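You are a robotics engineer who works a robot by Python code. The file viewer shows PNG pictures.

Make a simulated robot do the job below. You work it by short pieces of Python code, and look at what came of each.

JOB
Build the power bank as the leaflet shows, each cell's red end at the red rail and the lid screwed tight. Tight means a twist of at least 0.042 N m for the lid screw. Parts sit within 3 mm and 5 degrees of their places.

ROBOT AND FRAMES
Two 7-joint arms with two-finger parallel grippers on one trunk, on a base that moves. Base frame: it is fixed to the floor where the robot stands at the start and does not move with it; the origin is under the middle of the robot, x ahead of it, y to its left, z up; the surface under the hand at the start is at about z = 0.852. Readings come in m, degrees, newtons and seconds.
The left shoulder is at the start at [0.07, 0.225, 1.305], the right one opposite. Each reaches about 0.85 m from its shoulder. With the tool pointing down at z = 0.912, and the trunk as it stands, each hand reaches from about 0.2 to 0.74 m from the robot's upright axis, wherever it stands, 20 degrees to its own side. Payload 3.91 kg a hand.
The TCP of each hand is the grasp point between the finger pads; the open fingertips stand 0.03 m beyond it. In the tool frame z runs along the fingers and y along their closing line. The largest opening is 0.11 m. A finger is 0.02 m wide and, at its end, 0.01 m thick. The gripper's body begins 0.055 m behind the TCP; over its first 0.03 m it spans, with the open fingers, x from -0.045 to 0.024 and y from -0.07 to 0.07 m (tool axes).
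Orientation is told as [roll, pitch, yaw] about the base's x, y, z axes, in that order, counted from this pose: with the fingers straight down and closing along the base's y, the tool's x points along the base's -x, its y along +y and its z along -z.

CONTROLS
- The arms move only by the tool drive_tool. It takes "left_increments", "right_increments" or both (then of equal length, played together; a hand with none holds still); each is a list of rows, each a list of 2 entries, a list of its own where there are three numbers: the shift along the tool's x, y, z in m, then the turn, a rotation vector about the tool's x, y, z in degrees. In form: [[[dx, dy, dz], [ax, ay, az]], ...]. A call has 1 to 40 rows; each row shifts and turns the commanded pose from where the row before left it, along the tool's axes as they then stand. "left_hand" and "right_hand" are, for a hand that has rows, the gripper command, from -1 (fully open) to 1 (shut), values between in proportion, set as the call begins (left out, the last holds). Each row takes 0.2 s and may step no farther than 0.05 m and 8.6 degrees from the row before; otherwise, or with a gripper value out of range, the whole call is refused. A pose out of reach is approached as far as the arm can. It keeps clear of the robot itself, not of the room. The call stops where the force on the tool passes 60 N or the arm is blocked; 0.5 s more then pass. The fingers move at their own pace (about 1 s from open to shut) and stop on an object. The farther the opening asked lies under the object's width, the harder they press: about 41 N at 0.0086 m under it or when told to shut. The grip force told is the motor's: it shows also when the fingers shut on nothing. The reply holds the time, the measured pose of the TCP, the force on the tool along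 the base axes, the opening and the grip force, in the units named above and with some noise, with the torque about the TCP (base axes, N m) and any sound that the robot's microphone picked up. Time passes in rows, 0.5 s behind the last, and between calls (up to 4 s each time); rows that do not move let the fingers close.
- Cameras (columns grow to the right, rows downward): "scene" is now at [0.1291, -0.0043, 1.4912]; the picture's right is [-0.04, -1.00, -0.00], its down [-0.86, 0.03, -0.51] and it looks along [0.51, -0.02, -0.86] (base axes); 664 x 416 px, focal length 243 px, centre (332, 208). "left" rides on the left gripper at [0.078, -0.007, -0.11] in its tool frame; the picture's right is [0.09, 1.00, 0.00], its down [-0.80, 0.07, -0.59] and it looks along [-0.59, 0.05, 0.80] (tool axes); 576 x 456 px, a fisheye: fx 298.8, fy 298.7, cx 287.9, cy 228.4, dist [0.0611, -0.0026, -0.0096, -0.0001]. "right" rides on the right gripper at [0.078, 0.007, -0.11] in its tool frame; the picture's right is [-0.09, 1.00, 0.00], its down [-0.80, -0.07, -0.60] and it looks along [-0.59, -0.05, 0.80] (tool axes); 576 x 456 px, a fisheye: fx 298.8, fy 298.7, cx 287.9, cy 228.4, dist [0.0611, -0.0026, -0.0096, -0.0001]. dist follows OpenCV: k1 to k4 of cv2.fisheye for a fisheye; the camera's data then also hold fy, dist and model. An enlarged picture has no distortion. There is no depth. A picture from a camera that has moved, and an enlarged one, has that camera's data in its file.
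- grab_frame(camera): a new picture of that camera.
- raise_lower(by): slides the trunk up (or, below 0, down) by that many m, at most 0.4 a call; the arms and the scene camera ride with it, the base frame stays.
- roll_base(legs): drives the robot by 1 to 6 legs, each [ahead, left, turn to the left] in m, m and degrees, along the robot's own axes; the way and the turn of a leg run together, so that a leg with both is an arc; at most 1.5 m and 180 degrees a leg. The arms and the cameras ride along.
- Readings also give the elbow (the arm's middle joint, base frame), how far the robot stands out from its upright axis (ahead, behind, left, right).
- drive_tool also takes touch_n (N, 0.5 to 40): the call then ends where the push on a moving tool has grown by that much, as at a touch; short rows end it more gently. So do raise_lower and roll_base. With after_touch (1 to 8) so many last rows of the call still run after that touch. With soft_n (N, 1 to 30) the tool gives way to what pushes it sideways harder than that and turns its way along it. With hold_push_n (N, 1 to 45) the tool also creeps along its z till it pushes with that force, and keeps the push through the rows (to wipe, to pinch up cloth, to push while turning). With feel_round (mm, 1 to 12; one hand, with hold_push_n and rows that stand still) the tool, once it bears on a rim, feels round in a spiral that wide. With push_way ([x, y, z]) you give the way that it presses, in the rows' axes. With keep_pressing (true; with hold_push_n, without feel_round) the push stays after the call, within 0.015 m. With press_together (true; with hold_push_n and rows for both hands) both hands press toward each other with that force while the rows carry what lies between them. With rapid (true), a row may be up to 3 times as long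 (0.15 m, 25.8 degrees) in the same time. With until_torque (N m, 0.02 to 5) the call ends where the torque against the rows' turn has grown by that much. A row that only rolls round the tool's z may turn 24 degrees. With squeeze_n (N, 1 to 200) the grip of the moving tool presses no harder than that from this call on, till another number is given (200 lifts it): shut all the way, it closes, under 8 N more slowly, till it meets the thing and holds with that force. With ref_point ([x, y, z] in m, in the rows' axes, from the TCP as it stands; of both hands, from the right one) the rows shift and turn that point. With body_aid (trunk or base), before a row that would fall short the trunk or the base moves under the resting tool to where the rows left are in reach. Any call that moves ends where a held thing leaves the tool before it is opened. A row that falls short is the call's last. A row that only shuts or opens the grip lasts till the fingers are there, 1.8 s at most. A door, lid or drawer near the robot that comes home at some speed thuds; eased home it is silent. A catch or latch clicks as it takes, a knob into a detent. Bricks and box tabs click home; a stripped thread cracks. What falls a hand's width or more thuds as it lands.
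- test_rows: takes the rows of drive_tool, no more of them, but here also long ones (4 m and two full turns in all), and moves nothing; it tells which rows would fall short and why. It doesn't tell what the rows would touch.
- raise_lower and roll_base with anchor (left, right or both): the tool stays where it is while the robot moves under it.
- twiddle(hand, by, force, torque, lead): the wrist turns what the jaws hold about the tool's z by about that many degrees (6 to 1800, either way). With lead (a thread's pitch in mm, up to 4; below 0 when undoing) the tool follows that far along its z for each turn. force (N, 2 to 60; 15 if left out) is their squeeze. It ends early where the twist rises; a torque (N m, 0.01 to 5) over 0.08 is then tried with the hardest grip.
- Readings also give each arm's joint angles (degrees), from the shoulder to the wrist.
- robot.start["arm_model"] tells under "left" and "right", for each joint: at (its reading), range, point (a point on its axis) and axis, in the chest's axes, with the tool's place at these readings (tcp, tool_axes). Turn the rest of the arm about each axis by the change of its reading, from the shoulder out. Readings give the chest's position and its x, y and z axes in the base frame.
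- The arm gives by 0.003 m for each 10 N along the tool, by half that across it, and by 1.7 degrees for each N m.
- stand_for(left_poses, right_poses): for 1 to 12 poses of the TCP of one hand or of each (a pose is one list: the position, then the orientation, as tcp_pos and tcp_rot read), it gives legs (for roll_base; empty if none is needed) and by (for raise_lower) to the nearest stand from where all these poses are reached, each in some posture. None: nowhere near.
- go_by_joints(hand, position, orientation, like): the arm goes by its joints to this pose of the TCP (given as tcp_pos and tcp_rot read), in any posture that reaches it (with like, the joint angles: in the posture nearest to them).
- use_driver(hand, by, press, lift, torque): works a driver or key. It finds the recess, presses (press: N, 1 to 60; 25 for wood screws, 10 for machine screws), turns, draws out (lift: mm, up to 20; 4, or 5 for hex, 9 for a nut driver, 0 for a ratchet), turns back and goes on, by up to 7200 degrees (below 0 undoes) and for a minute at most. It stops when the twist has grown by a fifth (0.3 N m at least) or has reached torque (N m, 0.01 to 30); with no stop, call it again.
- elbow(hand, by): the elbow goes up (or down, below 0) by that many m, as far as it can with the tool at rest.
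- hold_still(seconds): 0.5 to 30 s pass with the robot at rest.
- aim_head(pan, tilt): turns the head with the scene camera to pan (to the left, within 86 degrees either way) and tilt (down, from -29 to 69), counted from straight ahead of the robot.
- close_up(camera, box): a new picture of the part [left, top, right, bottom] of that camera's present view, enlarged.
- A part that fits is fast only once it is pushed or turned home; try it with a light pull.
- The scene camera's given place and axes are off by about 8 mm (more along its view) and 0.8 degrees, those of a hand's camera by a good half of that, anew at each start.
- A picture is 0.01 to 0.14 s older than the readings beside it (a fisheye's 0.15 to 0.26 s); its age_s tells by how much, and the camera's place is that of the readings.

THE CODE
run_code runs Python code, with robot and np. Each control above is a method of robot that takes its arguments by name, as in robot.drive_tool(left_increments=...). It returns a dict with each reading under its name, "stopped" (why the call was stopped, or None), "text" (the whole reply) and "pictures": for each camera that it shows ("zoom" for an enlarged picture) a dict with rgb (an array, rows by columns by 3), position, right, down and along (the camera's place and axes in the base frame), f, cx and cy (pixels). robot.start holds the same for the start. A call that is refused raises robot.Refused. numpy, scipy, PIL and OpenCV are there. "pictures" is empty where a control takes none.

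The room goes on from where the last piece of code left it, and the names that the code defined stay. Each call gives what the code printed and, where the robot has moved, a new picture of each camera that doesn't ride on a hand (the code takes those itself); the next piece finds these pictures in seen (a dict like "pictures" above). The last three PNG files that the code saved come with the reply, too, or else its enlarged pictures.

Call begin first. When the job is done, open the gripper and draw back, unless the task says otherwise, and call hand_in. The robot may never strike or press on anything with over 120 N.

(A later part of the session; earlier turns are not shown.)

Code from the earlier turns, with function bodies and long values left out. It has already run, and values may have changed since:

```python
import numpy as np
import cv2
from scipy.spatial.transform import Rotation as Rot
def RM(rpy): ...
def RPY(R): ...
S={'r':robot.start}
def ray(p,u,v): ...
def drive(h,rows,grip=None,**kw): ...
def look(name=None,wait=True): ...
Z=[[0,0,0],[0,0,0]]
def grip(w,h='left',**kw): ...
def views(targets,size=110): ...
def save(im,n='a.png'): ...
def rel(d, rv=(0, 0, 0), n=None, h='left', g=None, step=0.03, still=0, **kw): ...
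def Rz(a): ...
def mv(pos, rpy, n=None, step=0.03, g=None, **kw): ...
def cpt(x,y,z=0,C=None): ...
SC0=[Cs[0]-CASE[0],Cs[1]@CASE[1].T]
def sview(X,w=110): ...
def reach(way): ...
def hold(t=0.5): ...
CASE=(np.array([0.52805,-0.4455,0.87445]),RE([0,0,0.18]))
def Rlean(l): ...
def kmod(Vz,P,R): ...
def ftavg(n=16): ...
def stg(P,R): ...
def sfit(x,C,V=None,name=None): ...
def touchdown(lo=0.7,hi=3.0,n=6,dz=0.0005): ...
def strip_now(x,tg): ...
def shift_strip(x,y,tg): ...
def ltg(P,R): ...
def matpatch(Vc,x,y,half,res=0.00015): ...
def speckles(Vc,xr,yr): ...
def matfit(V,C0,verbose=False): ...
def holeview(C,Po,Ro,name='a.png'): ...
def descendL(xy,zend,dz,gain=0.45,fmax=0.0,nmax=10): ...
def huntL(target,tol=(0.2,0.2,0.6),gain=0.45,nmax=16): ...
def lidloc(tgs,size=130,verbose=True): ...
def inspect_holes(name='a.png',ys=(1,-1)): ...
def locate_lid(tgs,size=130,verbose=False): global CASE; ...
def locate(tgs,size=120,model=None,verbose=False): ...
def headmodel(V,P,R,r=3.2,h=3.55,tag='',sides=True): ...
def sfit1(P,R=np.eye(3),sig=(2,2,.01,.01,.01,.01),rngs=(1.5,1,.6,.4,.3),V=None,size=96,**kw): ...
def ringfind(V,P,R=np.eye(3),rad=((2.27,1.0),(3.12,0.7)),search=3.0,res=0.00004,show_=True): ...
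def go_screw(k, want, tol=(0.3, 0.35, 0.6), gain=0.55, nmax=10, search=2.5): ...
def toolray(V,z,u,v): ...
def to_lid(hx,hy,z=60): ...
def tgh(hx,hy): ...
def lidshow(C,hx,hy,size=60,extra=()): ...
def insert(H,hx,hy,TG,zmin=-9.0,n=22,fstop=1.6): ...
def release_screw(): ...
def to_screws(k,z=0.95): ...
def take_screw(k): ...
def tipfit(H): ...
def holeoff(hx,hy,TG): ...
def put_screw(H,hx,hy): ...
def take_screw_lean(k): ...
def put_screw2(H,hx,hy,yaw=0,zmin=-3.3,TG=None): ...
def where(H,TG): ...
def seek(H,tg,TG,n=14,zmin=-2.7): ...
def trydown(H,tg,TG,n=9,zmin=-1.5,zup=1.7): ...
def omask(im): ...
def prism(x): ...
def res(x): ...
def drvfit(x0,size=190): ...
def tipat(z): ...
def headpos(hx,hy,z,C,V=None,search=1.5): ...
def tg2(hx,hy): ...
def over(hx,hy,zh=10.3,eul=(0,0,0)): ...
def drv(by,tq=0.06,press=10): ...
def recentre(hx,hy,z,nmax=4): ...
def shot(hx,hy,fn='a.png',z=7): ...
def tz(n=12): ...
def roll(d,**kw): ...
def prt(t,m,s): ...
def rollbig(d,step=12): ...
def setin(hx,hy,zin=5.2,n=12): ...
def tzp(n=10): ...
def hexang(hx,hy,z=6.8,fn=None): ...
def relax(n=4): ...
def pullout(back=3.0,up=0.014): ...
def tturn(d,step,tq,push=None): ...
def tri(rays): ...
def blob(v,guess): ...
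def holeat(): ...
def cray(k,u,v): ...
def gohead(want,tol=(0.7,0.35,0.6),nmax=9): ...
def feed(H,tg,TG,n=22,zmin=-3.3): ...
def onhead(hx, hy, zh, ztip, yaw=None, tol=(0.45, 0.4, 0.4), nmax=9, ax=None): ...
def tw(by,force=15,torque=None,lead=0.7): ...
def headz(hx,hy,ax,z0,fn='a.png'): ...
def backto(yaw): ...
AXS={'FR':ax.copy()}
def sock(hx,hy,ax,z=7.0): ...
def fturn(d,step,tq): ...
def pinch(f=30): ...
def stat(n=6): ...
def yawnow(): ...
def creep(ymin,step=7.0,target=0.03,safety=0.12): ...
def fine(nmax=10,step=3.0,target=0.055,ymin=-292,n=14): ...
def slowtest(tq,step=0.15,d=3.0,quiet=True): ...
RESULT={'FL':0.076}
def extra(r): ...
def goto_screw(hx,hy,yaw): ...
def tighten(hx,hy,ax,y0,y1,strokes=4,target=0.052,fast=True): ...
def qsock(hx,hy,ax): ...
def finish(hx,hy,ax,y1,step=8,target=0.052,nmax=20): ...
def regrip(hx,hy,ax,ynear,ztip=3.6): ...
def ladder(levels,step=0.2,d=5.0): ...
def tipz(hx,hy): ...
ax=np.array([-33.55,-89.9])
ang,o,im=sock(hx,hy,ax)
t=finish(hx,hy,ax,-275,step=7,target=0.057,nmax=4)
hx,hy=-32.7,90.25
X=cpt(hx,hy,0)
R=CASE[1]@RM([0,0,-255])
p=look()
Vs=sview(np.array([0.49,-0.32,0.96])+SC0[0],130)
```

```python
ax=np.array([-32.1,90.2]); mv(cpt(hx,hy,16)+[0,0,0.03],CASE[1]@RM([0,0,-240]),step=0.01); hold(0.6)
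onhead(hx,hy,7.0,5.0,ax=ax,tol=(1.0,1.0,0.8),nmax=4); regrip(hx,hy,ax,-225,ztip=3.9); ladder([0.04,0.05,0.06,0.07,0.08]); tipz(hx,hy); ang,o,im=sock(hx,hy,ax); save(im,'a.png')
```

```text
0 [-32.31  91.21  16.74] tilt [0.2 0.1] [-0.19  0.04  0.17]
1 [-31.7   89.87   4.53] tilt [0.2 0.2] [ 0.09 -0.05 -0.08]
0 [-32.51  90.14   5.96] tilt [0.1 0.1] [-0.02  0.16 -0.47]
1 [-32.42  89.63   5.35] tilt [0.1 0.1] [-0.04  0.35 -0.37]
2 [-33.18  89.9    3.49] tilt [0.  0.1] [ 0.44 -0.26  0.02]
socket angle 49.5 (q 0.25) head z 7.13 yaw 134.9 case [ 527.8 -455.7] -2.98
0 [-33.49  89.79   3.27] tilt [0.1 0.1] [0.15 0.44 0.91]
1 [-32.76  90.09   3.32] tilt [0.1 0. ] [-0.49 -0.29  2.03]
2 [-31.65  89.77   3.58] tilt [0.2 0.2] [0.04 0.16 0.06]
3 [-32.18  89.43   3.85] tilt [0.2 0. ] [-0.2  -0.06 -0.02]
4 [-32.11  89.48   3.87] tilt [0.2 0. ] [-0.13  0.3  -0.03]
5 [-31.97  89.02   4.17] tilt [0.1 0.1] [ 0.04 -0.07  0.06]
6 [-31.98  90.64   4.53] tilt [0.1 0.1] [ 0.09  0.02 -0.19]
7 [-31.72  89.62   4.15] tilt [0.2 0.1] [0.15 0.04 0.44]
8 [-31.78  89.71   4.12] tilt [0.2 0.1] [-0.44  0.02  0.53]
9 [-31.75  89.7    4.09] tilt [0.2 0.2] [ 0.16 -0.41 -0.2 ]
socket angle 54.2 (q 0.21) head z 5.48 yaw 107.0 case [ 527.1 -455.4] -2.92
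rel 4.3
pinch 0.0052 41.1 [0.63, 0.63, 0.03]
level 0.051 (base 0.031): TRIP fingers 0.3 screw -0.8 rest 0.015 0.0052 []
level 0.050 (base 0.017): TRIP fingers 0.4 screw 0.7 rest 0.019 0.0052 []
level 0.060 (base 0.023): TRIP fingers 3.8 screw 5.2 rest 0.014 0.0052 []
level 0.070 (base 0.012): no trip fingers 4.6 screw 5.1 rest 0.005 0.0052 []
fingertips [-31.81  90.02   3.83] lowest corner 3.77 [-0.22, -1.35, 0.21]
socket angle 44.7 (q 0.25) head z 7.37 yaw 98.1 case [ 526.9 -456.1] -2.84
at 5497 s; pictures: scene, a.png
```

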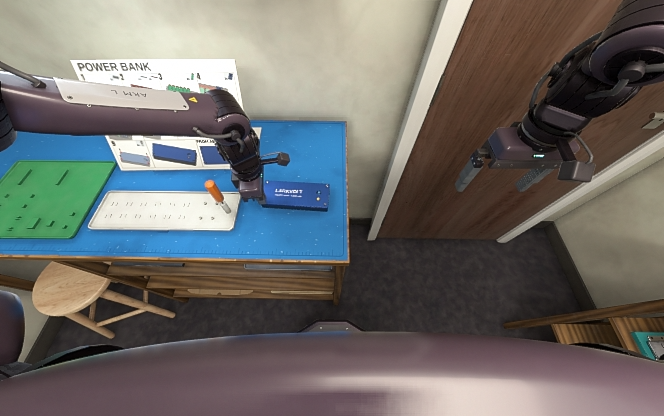

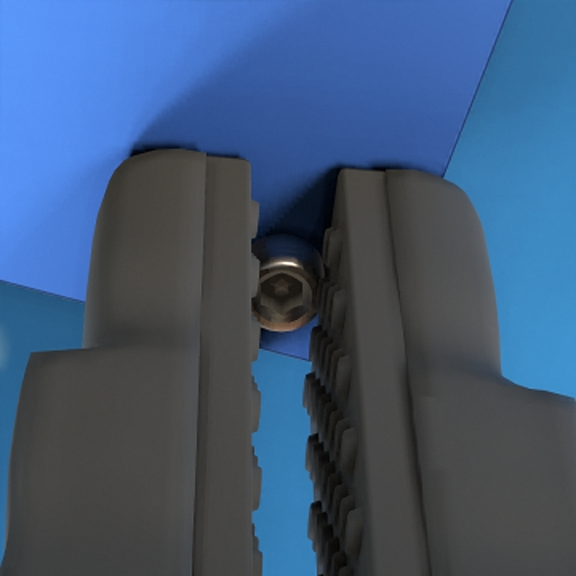

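```python
t=finish(hx,hy,ax,-293,step=8,target=0.057)
for k in range(3):
    if t is not None: break
    regrip(hx,hy,ax,-222,ztip=4.0); t=finish(hx,hy,ax,-293,step=8,target=0.057)
tipz(hx,hy); print(t); RESULT['NL']=t; ang,o,im=sock(hx,hy,ax); save(im,'a.png')
```

```text
fingers 8 screw 10 q 0.19 Tz 0.008  [] 0.0052 [0.25, 0.53, -2.44]
fingers 16 screw 18 q 0.19 Tz 0.024  [] 0.0052 [-0.17, 1.08, 2.04]
fingers 24 screw 20 q 0.28 Tz 0.026  [] 0.0052 [-0.3, 0.86, 0.01]
range end
0 [-31.86  90.66   4.32] tilt [-0.  -0.2] [-0.07 -0.22  0.1 ]
socket angle 30.8 (q 0.29) head z 6.95 yaw 138.2 case [ 527.  -455.6] -2.89
0 [-32.11  90.16   3.09] tilt [0.1 0. ] [-0.12  0.5   0.2 ]
1 [-32.11  90.16   3.06] tilt [0.1 0. ] [-0.22  0.02  0.52]
2 [-32.    90.81   5.5 ] tilt [-0.  0.] [ 0.04  0.09 -0.06]
3 [-31.81  90.89   4.07] tilt [-0.   0.1] [-0.28  0.19  0.08]
4 [-32.63  90.45   4.41] tilt [0. 0.] [-0.13 -0.04 -0.19]
5 [-32.36  90.06   4.91] tilt [ 0. -0.] [ 0.04 -0.28 -0.1 ]
6 [-32.13  90.33   3.37] tilt [-0. -0.] [-0.04  0.02  0.03]
7 [-32.09  90.23   3.54] tilt [-0. -0.] [ 0.02  0.01 -0.19]
8 [-31.9   89.83   3.84] tilt [-0. -0.] [ 0.11 -0.08  0.09]
socket angle 33.1 (q 0.25) head z 6.77 yaw 147.7 case [ 527.5 -457.3] -2.93
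rel 2.5
pinch 0.0047 41.0 [0.1, 0.51, 0.46]
fingers 8 screw -4 q 0.21 Tz 0.027  [] 0.0046 [-0.01, 1.15, 1.97]
fingers 16 screw 4 q 0.19 Tz 0.038  [] 0.0047 [0.1, -1.12, 2.34]
fingers 24 screw 13 q 0.22 Tz 0.042  [] 0.0047 [0.4, 0.36, 2.82]
fingers 32 screw 22 q 0.26 Tz 0.046  [] 0.0047 [0.13, 0.07, 4.12]
fingers 40 screw 30 q 0.25 Tz 0.034  [] 0.0047 [-0.53, 2.8, 2.57]
fingers 48 screw 38 q 0.26 Tz 0.042  [] 0.0047 [0.39, 0.66, 0.08]
fingers 56 screw 46 q 0.23 Tz 0.053  [] 0.0048 [0.81, 0.32, 1.8]
fingers 64 screw 53 q 0.23 Tz 0.034  [] 0.0051 [-0.53, -0.76, 3.92]
fingers 72 screw 58 q 0.25 Tz 0.053  [] 0.0051 [1.19, -0.9, 1.88]
fingers 80 screw 66 q 0.36 Tz 0.048  [] 0.0052 [-0.29, 0.81, 2.17]
range end
0 [-30.62  90.46   4.06] tilt [-0.  -0.2] [ 0.26 -0.05  0.34]
1 [-31.41  89.97   4.49] tilt [-0.  -0.2] [-0.04  0.08  0.45]
socket angle 27.1 (q 0.27) head z 6.92 yaw 137.7 case [ 525.7 -457.9] -3.04
0 [-31.14  89.88   4.53] tilt [-0.1 -0.1] [-0.15 -0.04  0.  ]
1 [-32.06  90.43   3.92] tilt [-0.2 -0.1] [-0.09  0.05 -0.04]
socket angle 28.8 (q 0.27) head z 6.92 yaw 144.3 case [ 525.9 -457.8] -2.99
rel 1.6
pinch 0.005 40.4 [-0.21, 0.11, 0.38]
fingers 5 screw 4 q 0.23 Tz -0.004 STOP [] 0.005 [-0.36, 0.65, -0.13]
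fingers 13 screw 11 q 0.29 Tz 0.028  [] 0.005 [-0.28, 0.79, -0.03]
fingers 19 screw 17 q 0.26 Tz 0.010 STOP [] 0.005 [-0.4, 0.56, -0.17]
fingers 20 screw 18 q 0.24 Tz 0.012 STOP [] 0.005 [0.0, 0.22, 0.13]
fingers 28 screw 23 q 0.25 Tz 0.031  [] 0.005 [0.04, 1.27, 1.7]
fingers 36 screw 28 q 0.25 Tz 0.025  [] 0.0056 [-0.04, -1.44, 1.85]
fingers 44 screw 33 q 0.24 Tz 0.019  [] 0.0054 [-0.04, -1.05, 0.15]
fingers 52 screw 35 q 0.24 Tz 0.048  [] 0.0054 [0.1, 0.81, 0.05]
slipping
0 [-32.05  90.65   3.8 ] tilt [-0.6  0.1] [ 0.03 -0.35 -0.16]
socket angle 47.2 (q 0.18) head z 7.06 yaw 138.1 case [ 525.6 -458. ] -3.1
0 [-30.79  91.24   3.32] tilt [-0.9 -0.2] [-0.17  0.    0.04]
1 [-32.53  90.79   3.98] tilt [ 0.2 -0.2] [0.16 0.06 0.22]
2 [-32.48  90.56   4.27] tilt [ 0.2 -0.3] [ 0.21  0.15 -0.13]
socket angle 57.3 (q 0.33) head z 6.70 yaw 164.4 case [ 526.3 -458.9] -3.09
rel 9.8
pinch 0.0046 41.0 [-0.13, 0.38, 0.15]
fingers 8 screw 4 q 0.19 Tz 0.053  [] 0.0046 [-0.46, 0.71, 1.74]
fingers 16 screw 9 q 0.23 Tz 0.052  [] 0.0052 [-0.51, 0.49, 2.16]
fingers 24 screw 9 q 0.25 Tz 0.029  [] 0.0053 [-0.64, -1.23, 1.61]
fingers 32 screw 7 q 0.29 Tz 0.033  [] 0.0053 [-0.25, -0.5, 4.53]
slipping
fingertips [-32.48  91.03   4.49] lowest corner 4.41 [-0.1, -0.53, 4.86]
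None
socket angle 44.5 (q 0.29) head z 6.95 yaw 132.4 case [ 525.5 -458.6] -3.26
at 5824 s; pictures: scene, a.png
```

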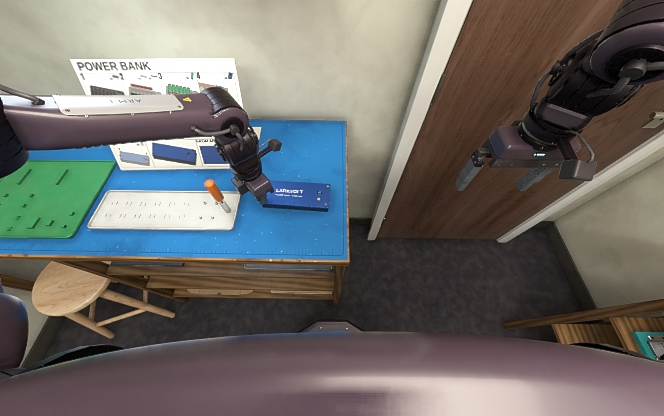

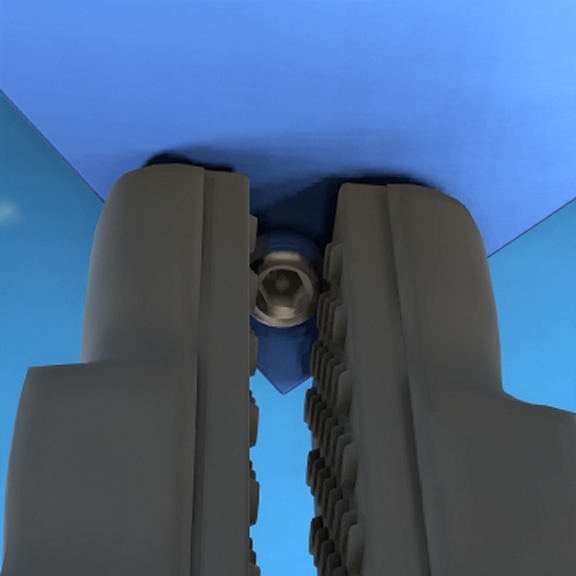

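```python
regrip(hx,hy,ax,-232,ztip=4.0); ladder([0.05,0.065,0.08],d=6); tipz(hx,hy)
grip(0.012); hold(0.5); sock(hx,hy,ax); rel([0,0,0.012],n=4); rel([0.0,-0.015,0.012],n=3)
hx,hy=32.7,90.25; ax=AXS['FL']; mv(cpt(hx,hy-10,28)+[0,0,0.03],CASE[1]@RM([0,0,yawnow()]),step=0.015); goto_screw(hx,hy,-150); backto(-115)
onhead(hx,hy,7.0,5.0,ax=ax,tol=(1.0,1.0,0.8),nmax=4); regrip(hx,hy,ax,-115,ztip=4.0); ladder([0.05,0.065,0.08],d=6); tipz(hx,hy); ang,o,im=sock(hx,hy,ax); save(im,'a.png')
```

```text
0 [-32.31  90.42   3.47] tilt [0.2 0. ] [ 0.07  0.18 -0.11]
socket angle 43.0 (q 0.19) head z 6.90 yaw 127.9 case [ 525.9 -458.3] -3.27
0 [-33.5   90.34   3.71] tilt [0.1 0.2] [0.18 0.13 0.17]
1 [-32.36  89.93   4.1 ] tilt [0.2 0.1] [-0.03 -0.42  0.42]
socket angle 45.4 (q 0.21) head z 7.34 yaw 99.7 case [ 526.3 -458.1] -3.13
rel 2.5
pinch 0.0052 41.6 [0.36, 1.34, 0.17]
level 0.050 (base 0.018): TRIP fingers 0.3 screw 0.2 rest 0.001 0.0052 []
level 0.065 (base 0.013): TRIP fingers 0.4 screw 0.7 rest 0.039 0.0052 []
level 0.080 (base 0.022): TRIP fingers 3.1 screw 0.6 rest 0.034 0.0052 []
fingertips [-31.91  90.67   3.47] lowest corner 3.46 [0.14, 1.17, 0.14]
socket angle 43.2 (q 0.19) head z 7.42 yaw 95.9 case [ 525.8 -458.5] -3.43
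0 [33.17 91.04 14.55] tilt [ 0.2 -0.1] [-0.03 -0.05 -0.32]
1 [32.97 91.22  6.62] tilt [ 0.3 -0.1] [-0.13 -0.09 -0.22]
2 [33.18 90.51  4.62] tilt [ 0.2 -0.1] [0.1  0.16 0.06]
0 [33.24 90.61  4.69] tilt [ 0.2 -0. ] [-0.12 -0.24  0.15]
socket angle 3.3 (q 0.35) head z 6.65 yaw -115.2 case [ 526.5 -459.3] -3.43
0 [33.05 90.51  5.32] tilt [ 0.2 -0.2] [0.14 0.35 0.08]
1 [33.72 90.8   4.32] tilt [ 0.3 -0.2] [ 0.4  -0.16 -0.44]
2 [33.22 89.89  3.97] tilt [ 0.1 -0.2] [ 0.02 -0.04  0.22]
socket angle 1.4 (q 0.35) head z 6.57 yaw -120.1 case [ 526.6 -460.3] -3.45
rel -1.9
pinch 0.0052 41.2 [-0.29, 0.2, -0.09]
level 0.050 (base -0.010): TRIP fingers 5.6 screw 1.3 rest 0.019 0.0052 []
level 0.065 (base 0.012): TRIP fingers 0.5 screw -0.2 rest 0.009 0.0052 []
level 0.080 (base 0.003): no trip fingers 5.8 screw 7.5 rest 0.048 0.0052 []
fingertips [33.53 89.66  3.47] lowest corner 3.35 [1.13, 1.12, 0.11]
socket angle 58.2 (q 0.25) head z 6.44 yaw -132.0 case [ 526.  -459.4] -3.58
at 5964 s; pictures: scene, a.png
```

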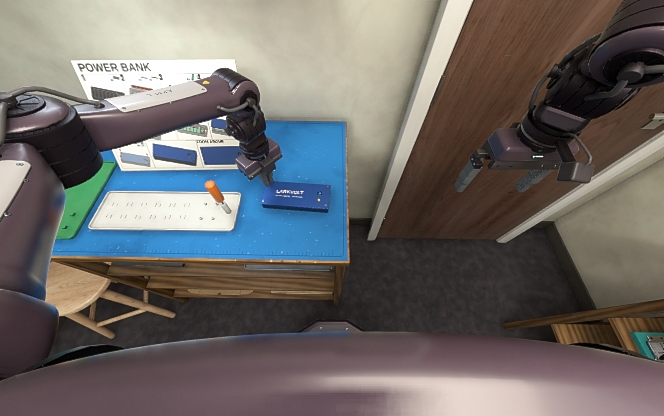

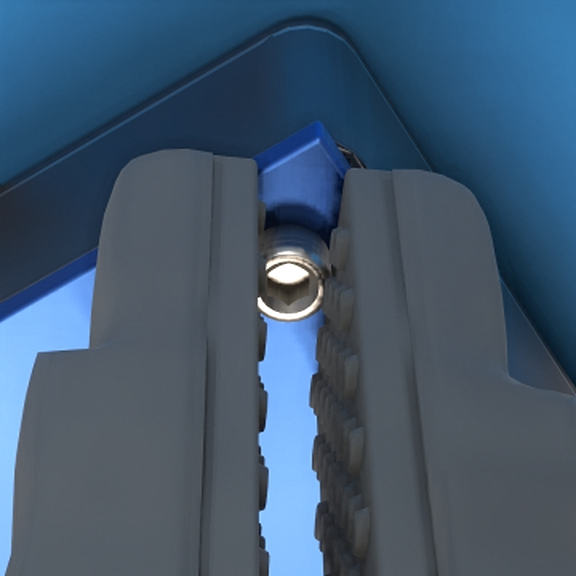

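```python
t=finish(hx,hy,ax,-230,step=7,target=0.058,nmax=4); tipz(hx,hy); print(t)
grip(0.012); hold(0.5); sock(hx,hy,ax); rel([0,0,0.03],n=5)
mv(cpt(0,0,60)+[0,0,0.03],CASE[1]@RM([0,0,-180]),step=0.02); grip(0.06); mv(cpt(-70,-10,75)+[0,0,0.03],CASE[1]@RM([0,0,-180]),step=0.02); hold(0.7)
V,C=locate([(32.7,90.25,3),(-32.7,90.25,3),(32.7,-90.25,3),(-32.7,-90.25,3),(0,0,3)],130); print(C[0],RPY(C[1]))
Vq=views([cpt(0,0,0,C)],400); save(Vq[1]['rgb'],'a.png')
Vq=views([cpt(x,y,4,C) for x,y in ((32.7,90.25),(32.7,-90.25),(-32.7,90.25),(-32.7,-90.25))],70); save(np.vstack([np.hstack([v['rgb'][88:488,88:488] for v in Vq[1:3]]),np.hstack([v['rgb'][88:488,88:488] for v in Vq[3:5]])]),'b.png')
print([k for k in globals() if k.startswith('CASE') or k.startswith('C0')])
```

```text
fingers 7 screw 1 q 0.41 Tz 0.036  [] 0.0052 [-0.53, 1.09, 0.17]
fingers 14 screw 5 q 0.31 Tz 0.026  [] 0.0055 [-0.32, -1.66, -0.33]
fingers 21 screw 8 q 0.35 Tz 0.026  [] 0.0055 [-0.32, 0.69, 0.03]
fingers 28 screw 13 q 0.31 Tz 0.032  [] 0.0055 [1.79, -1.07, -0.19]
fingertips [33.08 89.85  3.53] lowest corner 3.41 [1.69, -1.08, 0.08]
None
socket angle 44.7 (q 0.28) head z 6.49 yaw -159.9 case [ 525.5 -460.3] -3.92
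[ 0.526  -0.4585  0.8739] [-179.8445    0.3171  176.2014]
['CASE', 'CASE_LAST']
at 6010 s; pictures: scene, a.png, b.png
```

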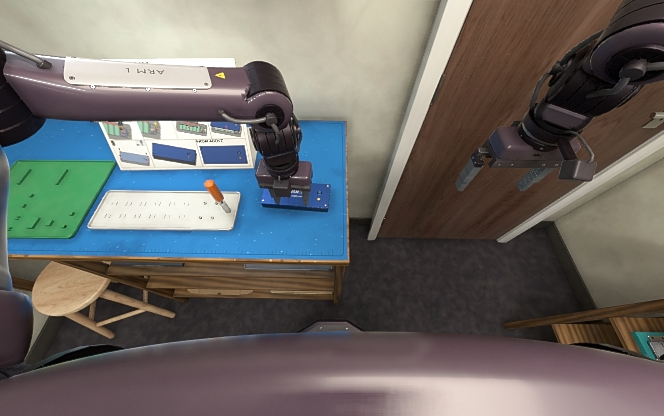

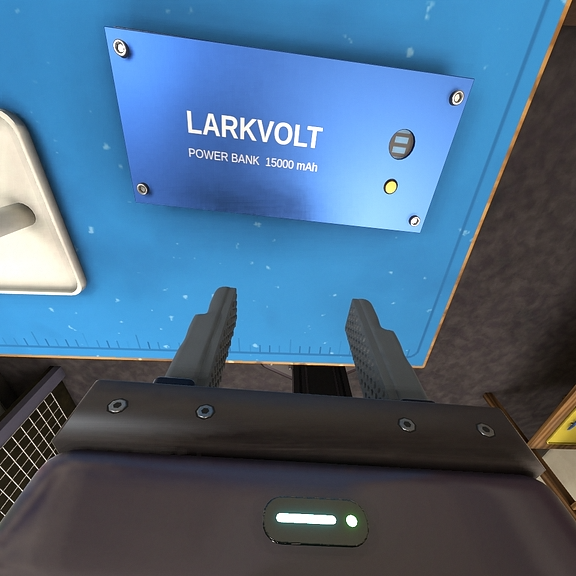

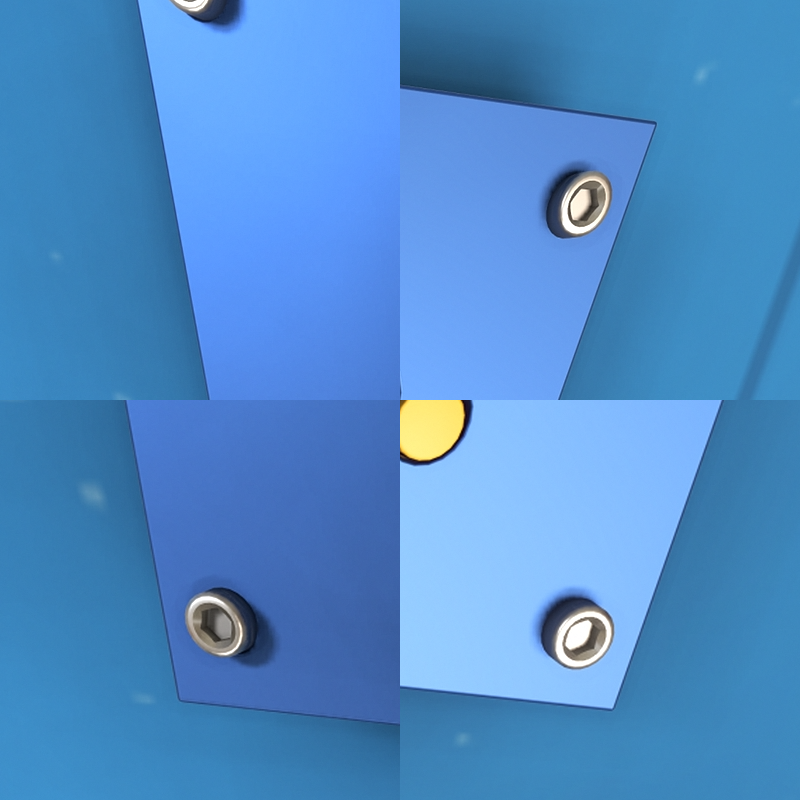

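```python
grip(0.012); mv(cpt(10,50,50)+[0,0,0.03],CASE[1]@RM([0,0,-150]),step=0.02); goto_screw(hx,hy,-125)
onhead(hx,hy,7.0,5.0,ax=ax,tol=(1.0,1.0,0.8),nmax=4); regrip(hx,hy,ax,-125,ztip=4.15); ladder([0.05,0.06,0.07,0.08],d=6); tipz(hx,hy); ang,o,im=sock(hx,hy,ax); save(im,'a.png')
```

```text
0 [33.16 89.29 13.92] tilt [ 0.2 -0. ] [-0.07  0.14 -0.16]
1 [34.47 89.6   6.76] tilt [ 0.2 -0. ] [ 0.25 -0.11 -0.05]
2 [33.52 90.14  5.58] tilt [ 0.2 -0.1] [-0.19 -0.16 -0.29]
0 [33.06 90.09  6.21] tilt [ 0.2 -0.1] [ 0.01 -0.21  0.01]
1 [33.39 89.5   4.45] tilt [ 0.2 -0. ] [ 0.07 -0.08 -0.25]
socket angle 48.6 (q 0.25) head z 6.51 yaw -125.1 case [ 526.4 -460.3] -3.84
0 [33.8  89.44  4.41] tilt [0.1 0. ] [ 0.26 -0.02 -0.05]
socket angle 48.8 (q 0.30) head z 6.44 yaw -135.3 case [ 525.6 -459.4] -3.81
rel 0.3
pinch 0.0052 40.4 [-0.27, 0.58, 0.21]
level 0.050 (base -0.013): TRIP fingers 3.7 screw 1.5 rest -0.005 0.0045 []
level 0.060 (base 0.010): TRIP fingers 0.6 screw 0.8 rest 0.021 0.0045 []
level 0.070 (base 0.010): TRIP fingers 0.7 screw 1.0 rest 0.006 0.0045 []
level 0.080 (base 0.006): TRIP fingers 1.9 screw -0.2 rest 0.039 0.0046 []
fingertips [33.73 90.05  4.03] lowest corner 3.89 [1.12, -0.84, -0.15]
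socket angle 47.0 (q 0.31) head z 6.55 yaw -142.2 case [ 527.1 -460.3] -4.4
at 6093 s; pictures: scene, a.png
```

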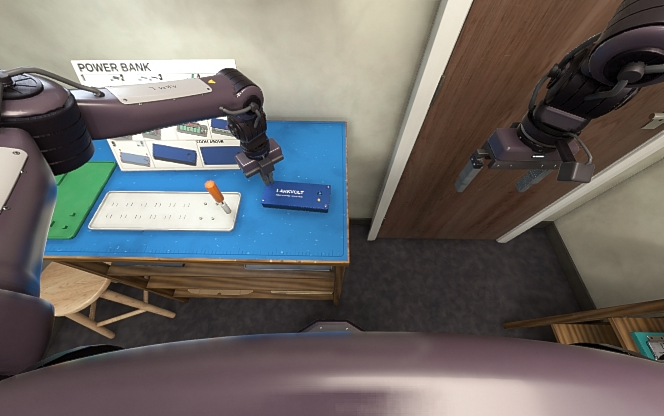

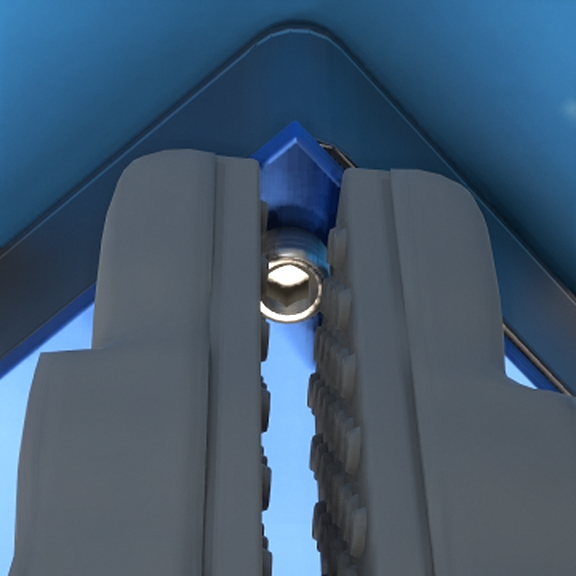

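```python
grip(0.012); hold(0.5); rel([0,0,0.03],n=5); mv(cpt(0,0,70)+[0,0,0.03],CASE[1]@RM([0,0,-90]),step=0.02); hold(0.6)
V,C=locate([(32.7,90.25,3),(-32.7,90.25,3),(30,30,3),(-30,30,3)],130); print(C[0],RPY(C[1]))
s0=robot.start['pictures']['scene']; print({k:v for k,v in s0.items() if k!='rgb'}); print(SC0)
im=s0['rgb']; save(cv2.resize(im[150:260,390:560],None,fx=6,fy=6,interpolation=cv2.INTER_CUBIC),'a.png')
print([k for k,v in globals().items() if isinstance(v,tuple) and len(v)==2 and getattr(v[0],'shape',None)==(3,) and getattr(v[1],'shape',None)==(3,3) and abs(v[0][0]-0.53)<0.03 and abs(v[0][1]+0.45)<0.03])
for k,v in list(globals().items()):
    if isinstance(v,tuple) and len(v)==2 and getattr(v[0],'shape',None)==(3,) and getattr(v[1],'shape',None)==(3,3) and abs(v[0][0]-0.53)<0.03 and abs(v[0][1]+0.45)<0.03: print(k,v[0],Rot.from_matrix(v[1]).as_euler('xyz',degrees=True).round(2))
```

```text
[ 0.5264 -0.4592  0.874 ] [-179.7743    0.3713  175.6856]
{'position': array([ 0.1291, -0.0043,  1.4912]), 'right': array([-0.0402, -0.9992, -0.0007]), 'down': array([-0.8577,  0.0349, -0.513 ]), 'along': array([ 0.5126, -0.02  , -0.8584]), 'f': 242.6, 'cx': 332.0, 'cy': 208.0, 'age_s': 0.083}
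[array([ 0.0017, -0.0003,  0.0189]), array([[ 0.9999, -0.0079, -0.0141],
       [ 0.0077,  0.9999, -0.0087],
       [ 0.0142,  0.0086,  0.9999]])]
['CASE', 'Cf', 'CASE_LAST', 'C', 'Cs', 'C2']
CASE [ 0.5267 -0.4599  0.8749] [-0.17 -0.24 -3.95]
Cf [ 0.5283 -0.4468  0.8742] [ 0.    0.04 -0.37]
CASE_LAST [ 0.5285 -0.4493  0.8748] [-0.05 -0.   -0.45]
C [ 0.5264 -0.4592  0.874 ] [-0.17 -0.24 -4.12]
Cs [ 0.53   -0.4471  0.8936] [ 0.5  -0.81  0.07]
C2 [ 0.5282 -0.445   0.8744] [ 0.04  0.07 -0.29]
at 6099 s; pictures: scene, a.png
```

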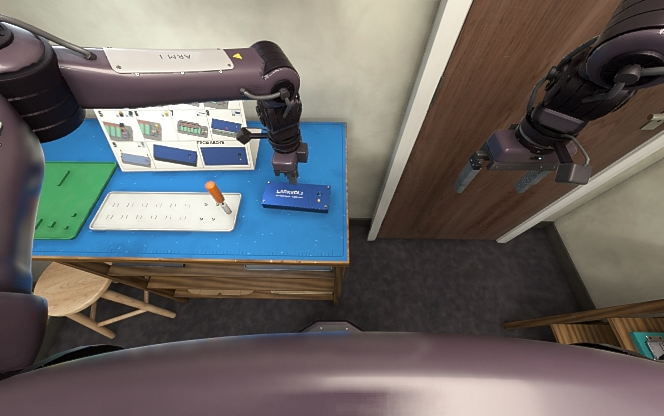

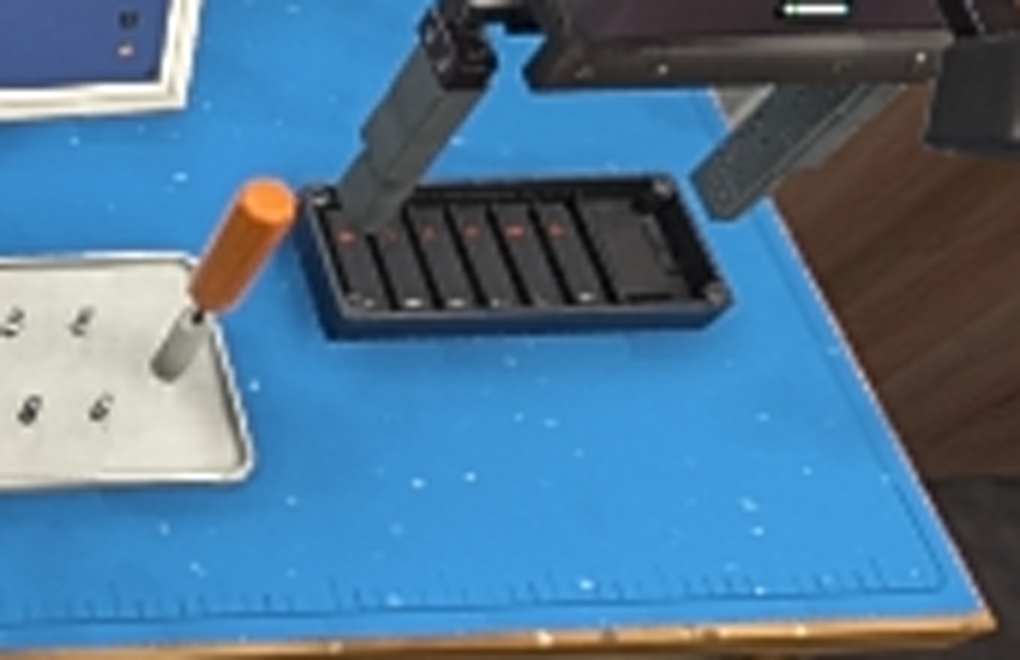

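```python
def bp(cam,u,v,z):
    o,d=ray(cam,u,v); return o+d*(z-o[2])/d[2]
def px(x,y): return 390+(x+0.5)/6-0.5,150+(y+0.5)/6-0.5
s1=dict(s0); Rc=SC0[1]
for name,cam in (('raw',s0),):
    B=np.array([bp(cam,*px(*q),0.8744) for q in ((320,200),(660,186),(355,300),(715,293))]); print(B.round(4),B.mean(0).round(4))
    print('yaw',np.degrees(np.arctan2(-((B[0]+B[2])-(B[1]+B[3]))[0],((B[0]+B[2])-(B[1]+B[3]))[1])).round(2))
    print('holder top',bp(cam,*px(196,318),0.9012).round(4),'driver top',bp(cam,*px(268,198),0.991).round(4))
    E=np.array([bp(cam,*px(*q),0.853) for q in ((10,624),(940,588))]); print('mat line',E.round(4),np.degrees(np.arctan2(-(E[0]-E[1])[0],(E[0]-E[1])[1])).round(2))
```

```text
[[ 0.5753 -0.3721  0.8744]
 [ 0.5771 -0.5543  0.8744]
 [ 0.5127 -0.3726  0.8744]
 [ 0.5095 -0.5554  0.8744]] [ 0.5437 -0.4636  0.8744]
yaw -0.23
holder top [ 0.489  -0.2776  0.9012] driver top [ 0.4929 -0.2807  0.991 ]
mat line [[ 0.3574 -0.1764  0.853 ]
 [ 0.3573 -0.6114  0.853 ]] -0.01
at 6099 s; pictures: none, as the robot has not moved
```

```python
grip(0.10); R=C[1]@RM([0,0,-90]); mv(cpt(0,0,22,C)+[0,0,0.03],R,step=0.015); hold(0.6)
TGc=[(32.7,90.25,3),(-32.7,90.25,3),(30,45,3),(-30,45,3)]
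def ftip():
    V,C=locate(TGc,130); p=V[0]; a=C[1].T@(p['P']+p['Rt']@np.array([0,0,0.03])-C[0])*1000; print(a.round(1),(C[0]*1000).round(1),round(RPY(C[1])[2]%360-180,2),S['r']['left_mean force']); return a,C
a,C=ftip(); rel(C[1]@np.r_[-a[:2],-10-a[2]]/1000,step=0.005,touch_n=4); hold(0.5); a,C=ftip()
if abs(a[0])>0.8: rel(C[1]@np.r_[-a[0]*0.7,0,0]/1000); a,C=ftip()
drive('left',[Z],1.0,squeeze_n=7); hold(0.8); print(S['r']['left_opening'],S['r']['left_grip_force']); a,C=ftip()
p=look(); save(p['rgb'],'a.png')
```

```text
[-0.2  0.4 21.6] [ 527.2 -459.5  874.7] -4.33 [0.19, 0.0, -0.09]
[-0.9 -0.2 -9.6] [ 526.3 -459.4  875.2] -4.32 [-0.21, 0.01, -0.15]
[ -0.7  -0.2 -10.4] [ 527.6 -459.3  874.7] -4.39 [0.06, 0.03, 0.0]
0.0821 6.2
[  0.1   0.5 -10. ] [ 526.3 -458.5  875.5] -4.38 [1.82, 0.99, 1.65]
at 6110 s; pictures: scene, a.png
```

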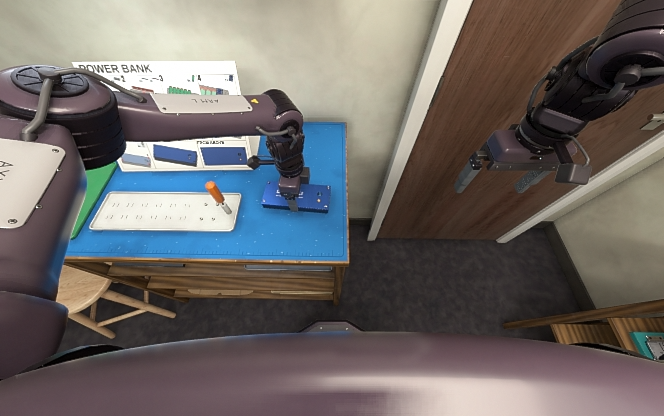

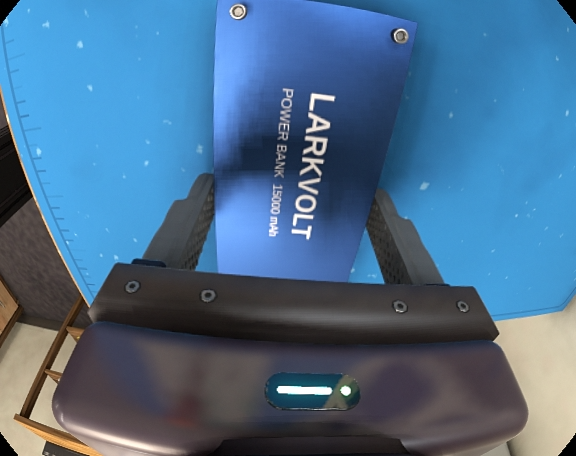

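```python
drive('left',[Z,Z],1.0,squeeze_n=15); hold(0.5); print(S['r']['left_opening'])
goal=np.array([0.528,-0.4455])
for k in range(3):
    a,C=ftip(); yw=RPY(C[1])[2]%360-180; d=goal-C[0][:2]; dy=-0.3-yw
    if np.linalg.norm(d)<0.0015 and abs(dy)<0.5: break
    f=0.5 if k==0 else 1.0
    r=rel(np.r_[d*f,0.0002],(0,0,dy*f),n=10); hold(0.5)
    CASE=(C[0]+np.r_[d*f,0],Rz(dy*f)@CASE[1])
    if r['stopped']: break
a,C=ftip(); grip(0.10); hold(0.6); rel([0,0,0.07],n=8); hold(0.5); a,C=ftip(); p=look(); save(p['rgb'],'a.png')
```

```text
0.0819
[  0.1   0.6 -10.3] [ 526.2 -458.6  875.2] -4.31 [2.61, 1.34, 0.19]
[  0.1   0.8 -10.4] [ 526.9 -455.4  875.6] -2.94 [0.37, -3.63, 3.92]
[  0.1   1.2 -10.7] [ 528.5 -444.4  874.7] -0.02 [0.86, -2.62, -0.09]
[  0.1   1.3 -10.7] [ 528.5 -444.6  875. ] 0.07 [0.37, -2.57, -0.17]
[ 1.   1.8 58.9] [ 528.3 -444.2  874.7] 0.15 [0.25, 0.04, -0.18]
at 6124 s; pictures: scene, a.png
```

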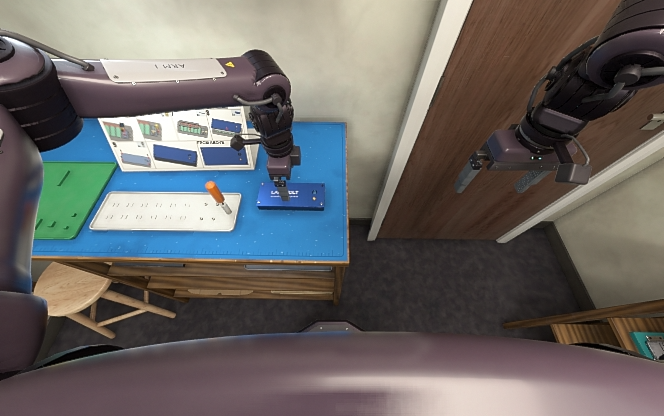

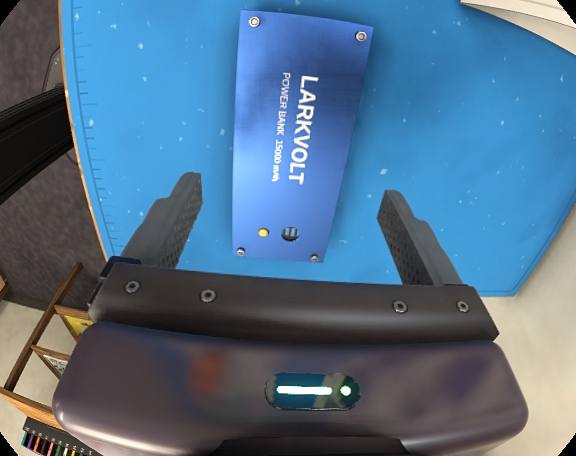

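```python
drive('left',[Z],-1.0,squeeze_n=200); p=look(wait=False); mv([p['P'][0],p['P'][1],1.13],p['Rt'],step=0.03)
print(reach([(np.array([0.42,-0.22,1.15]),RM([0,0,-45])),(np.array([0.36,-0.08,1.15]),RM([0,0,0]))]))
mv([0.42,-0.22,1.15],[0,0,-45],step=0.03); mv([0.36,-0.08,1.15],[0,0,0],step=0.03); hold(1.0)
Vs=sview(cpt(0,0,3)+SC0[0],100); save(Vs[0]['rgb'],'a.png')
Vs=sview(np.array([0.70,-0.12,0.96])+SC0[0],200); save(Vs[0]['rgb'],'b.png')
Vs=sview(np.array([0.47,-0.12,0.87])+SC0[0],200); save(Vs[0]['rgb'],'c.png'); print(S['r']['left_opening'],S['r']['left_tcp_pos'],S['r']['right_opening'])
```

```text
left hand would fall short: row 3, 4 (row 3: joint 3, 5 at its end (1 is at the shoulder); short by 0.053 m and 16.0 degrees; another posture of the arm reaches the last pose; with body_aid the robot looks for a place from which the rows are in reach)
  >> left hand out of reach, approached as far as the arm can: row 2 (row 2: joint 3, 5 at its end (1 is at the shoulder); short by 0.016 m and 4.0 degrees)
0.11 [0.4138, -0.1964, 1.1469] 0.1103
at 6133 s; pictures: scene, a.png, b.png, c.png
```

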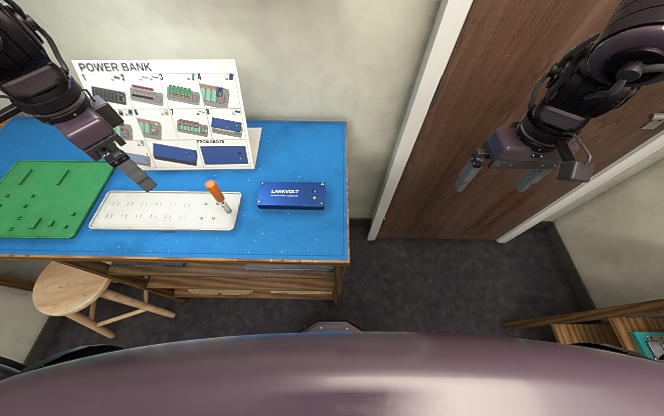

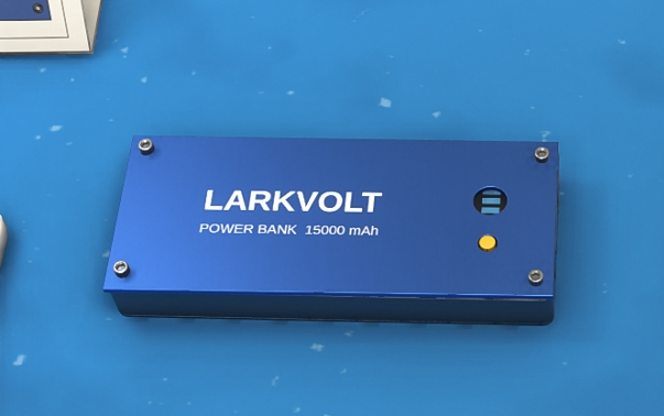

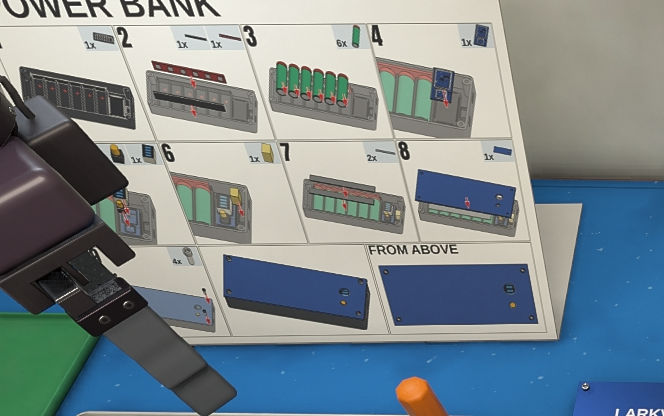

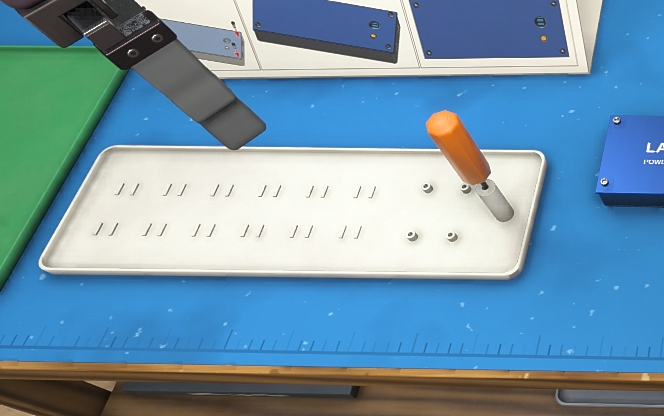

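Request:
hand_in()

```text
Handed in.
```

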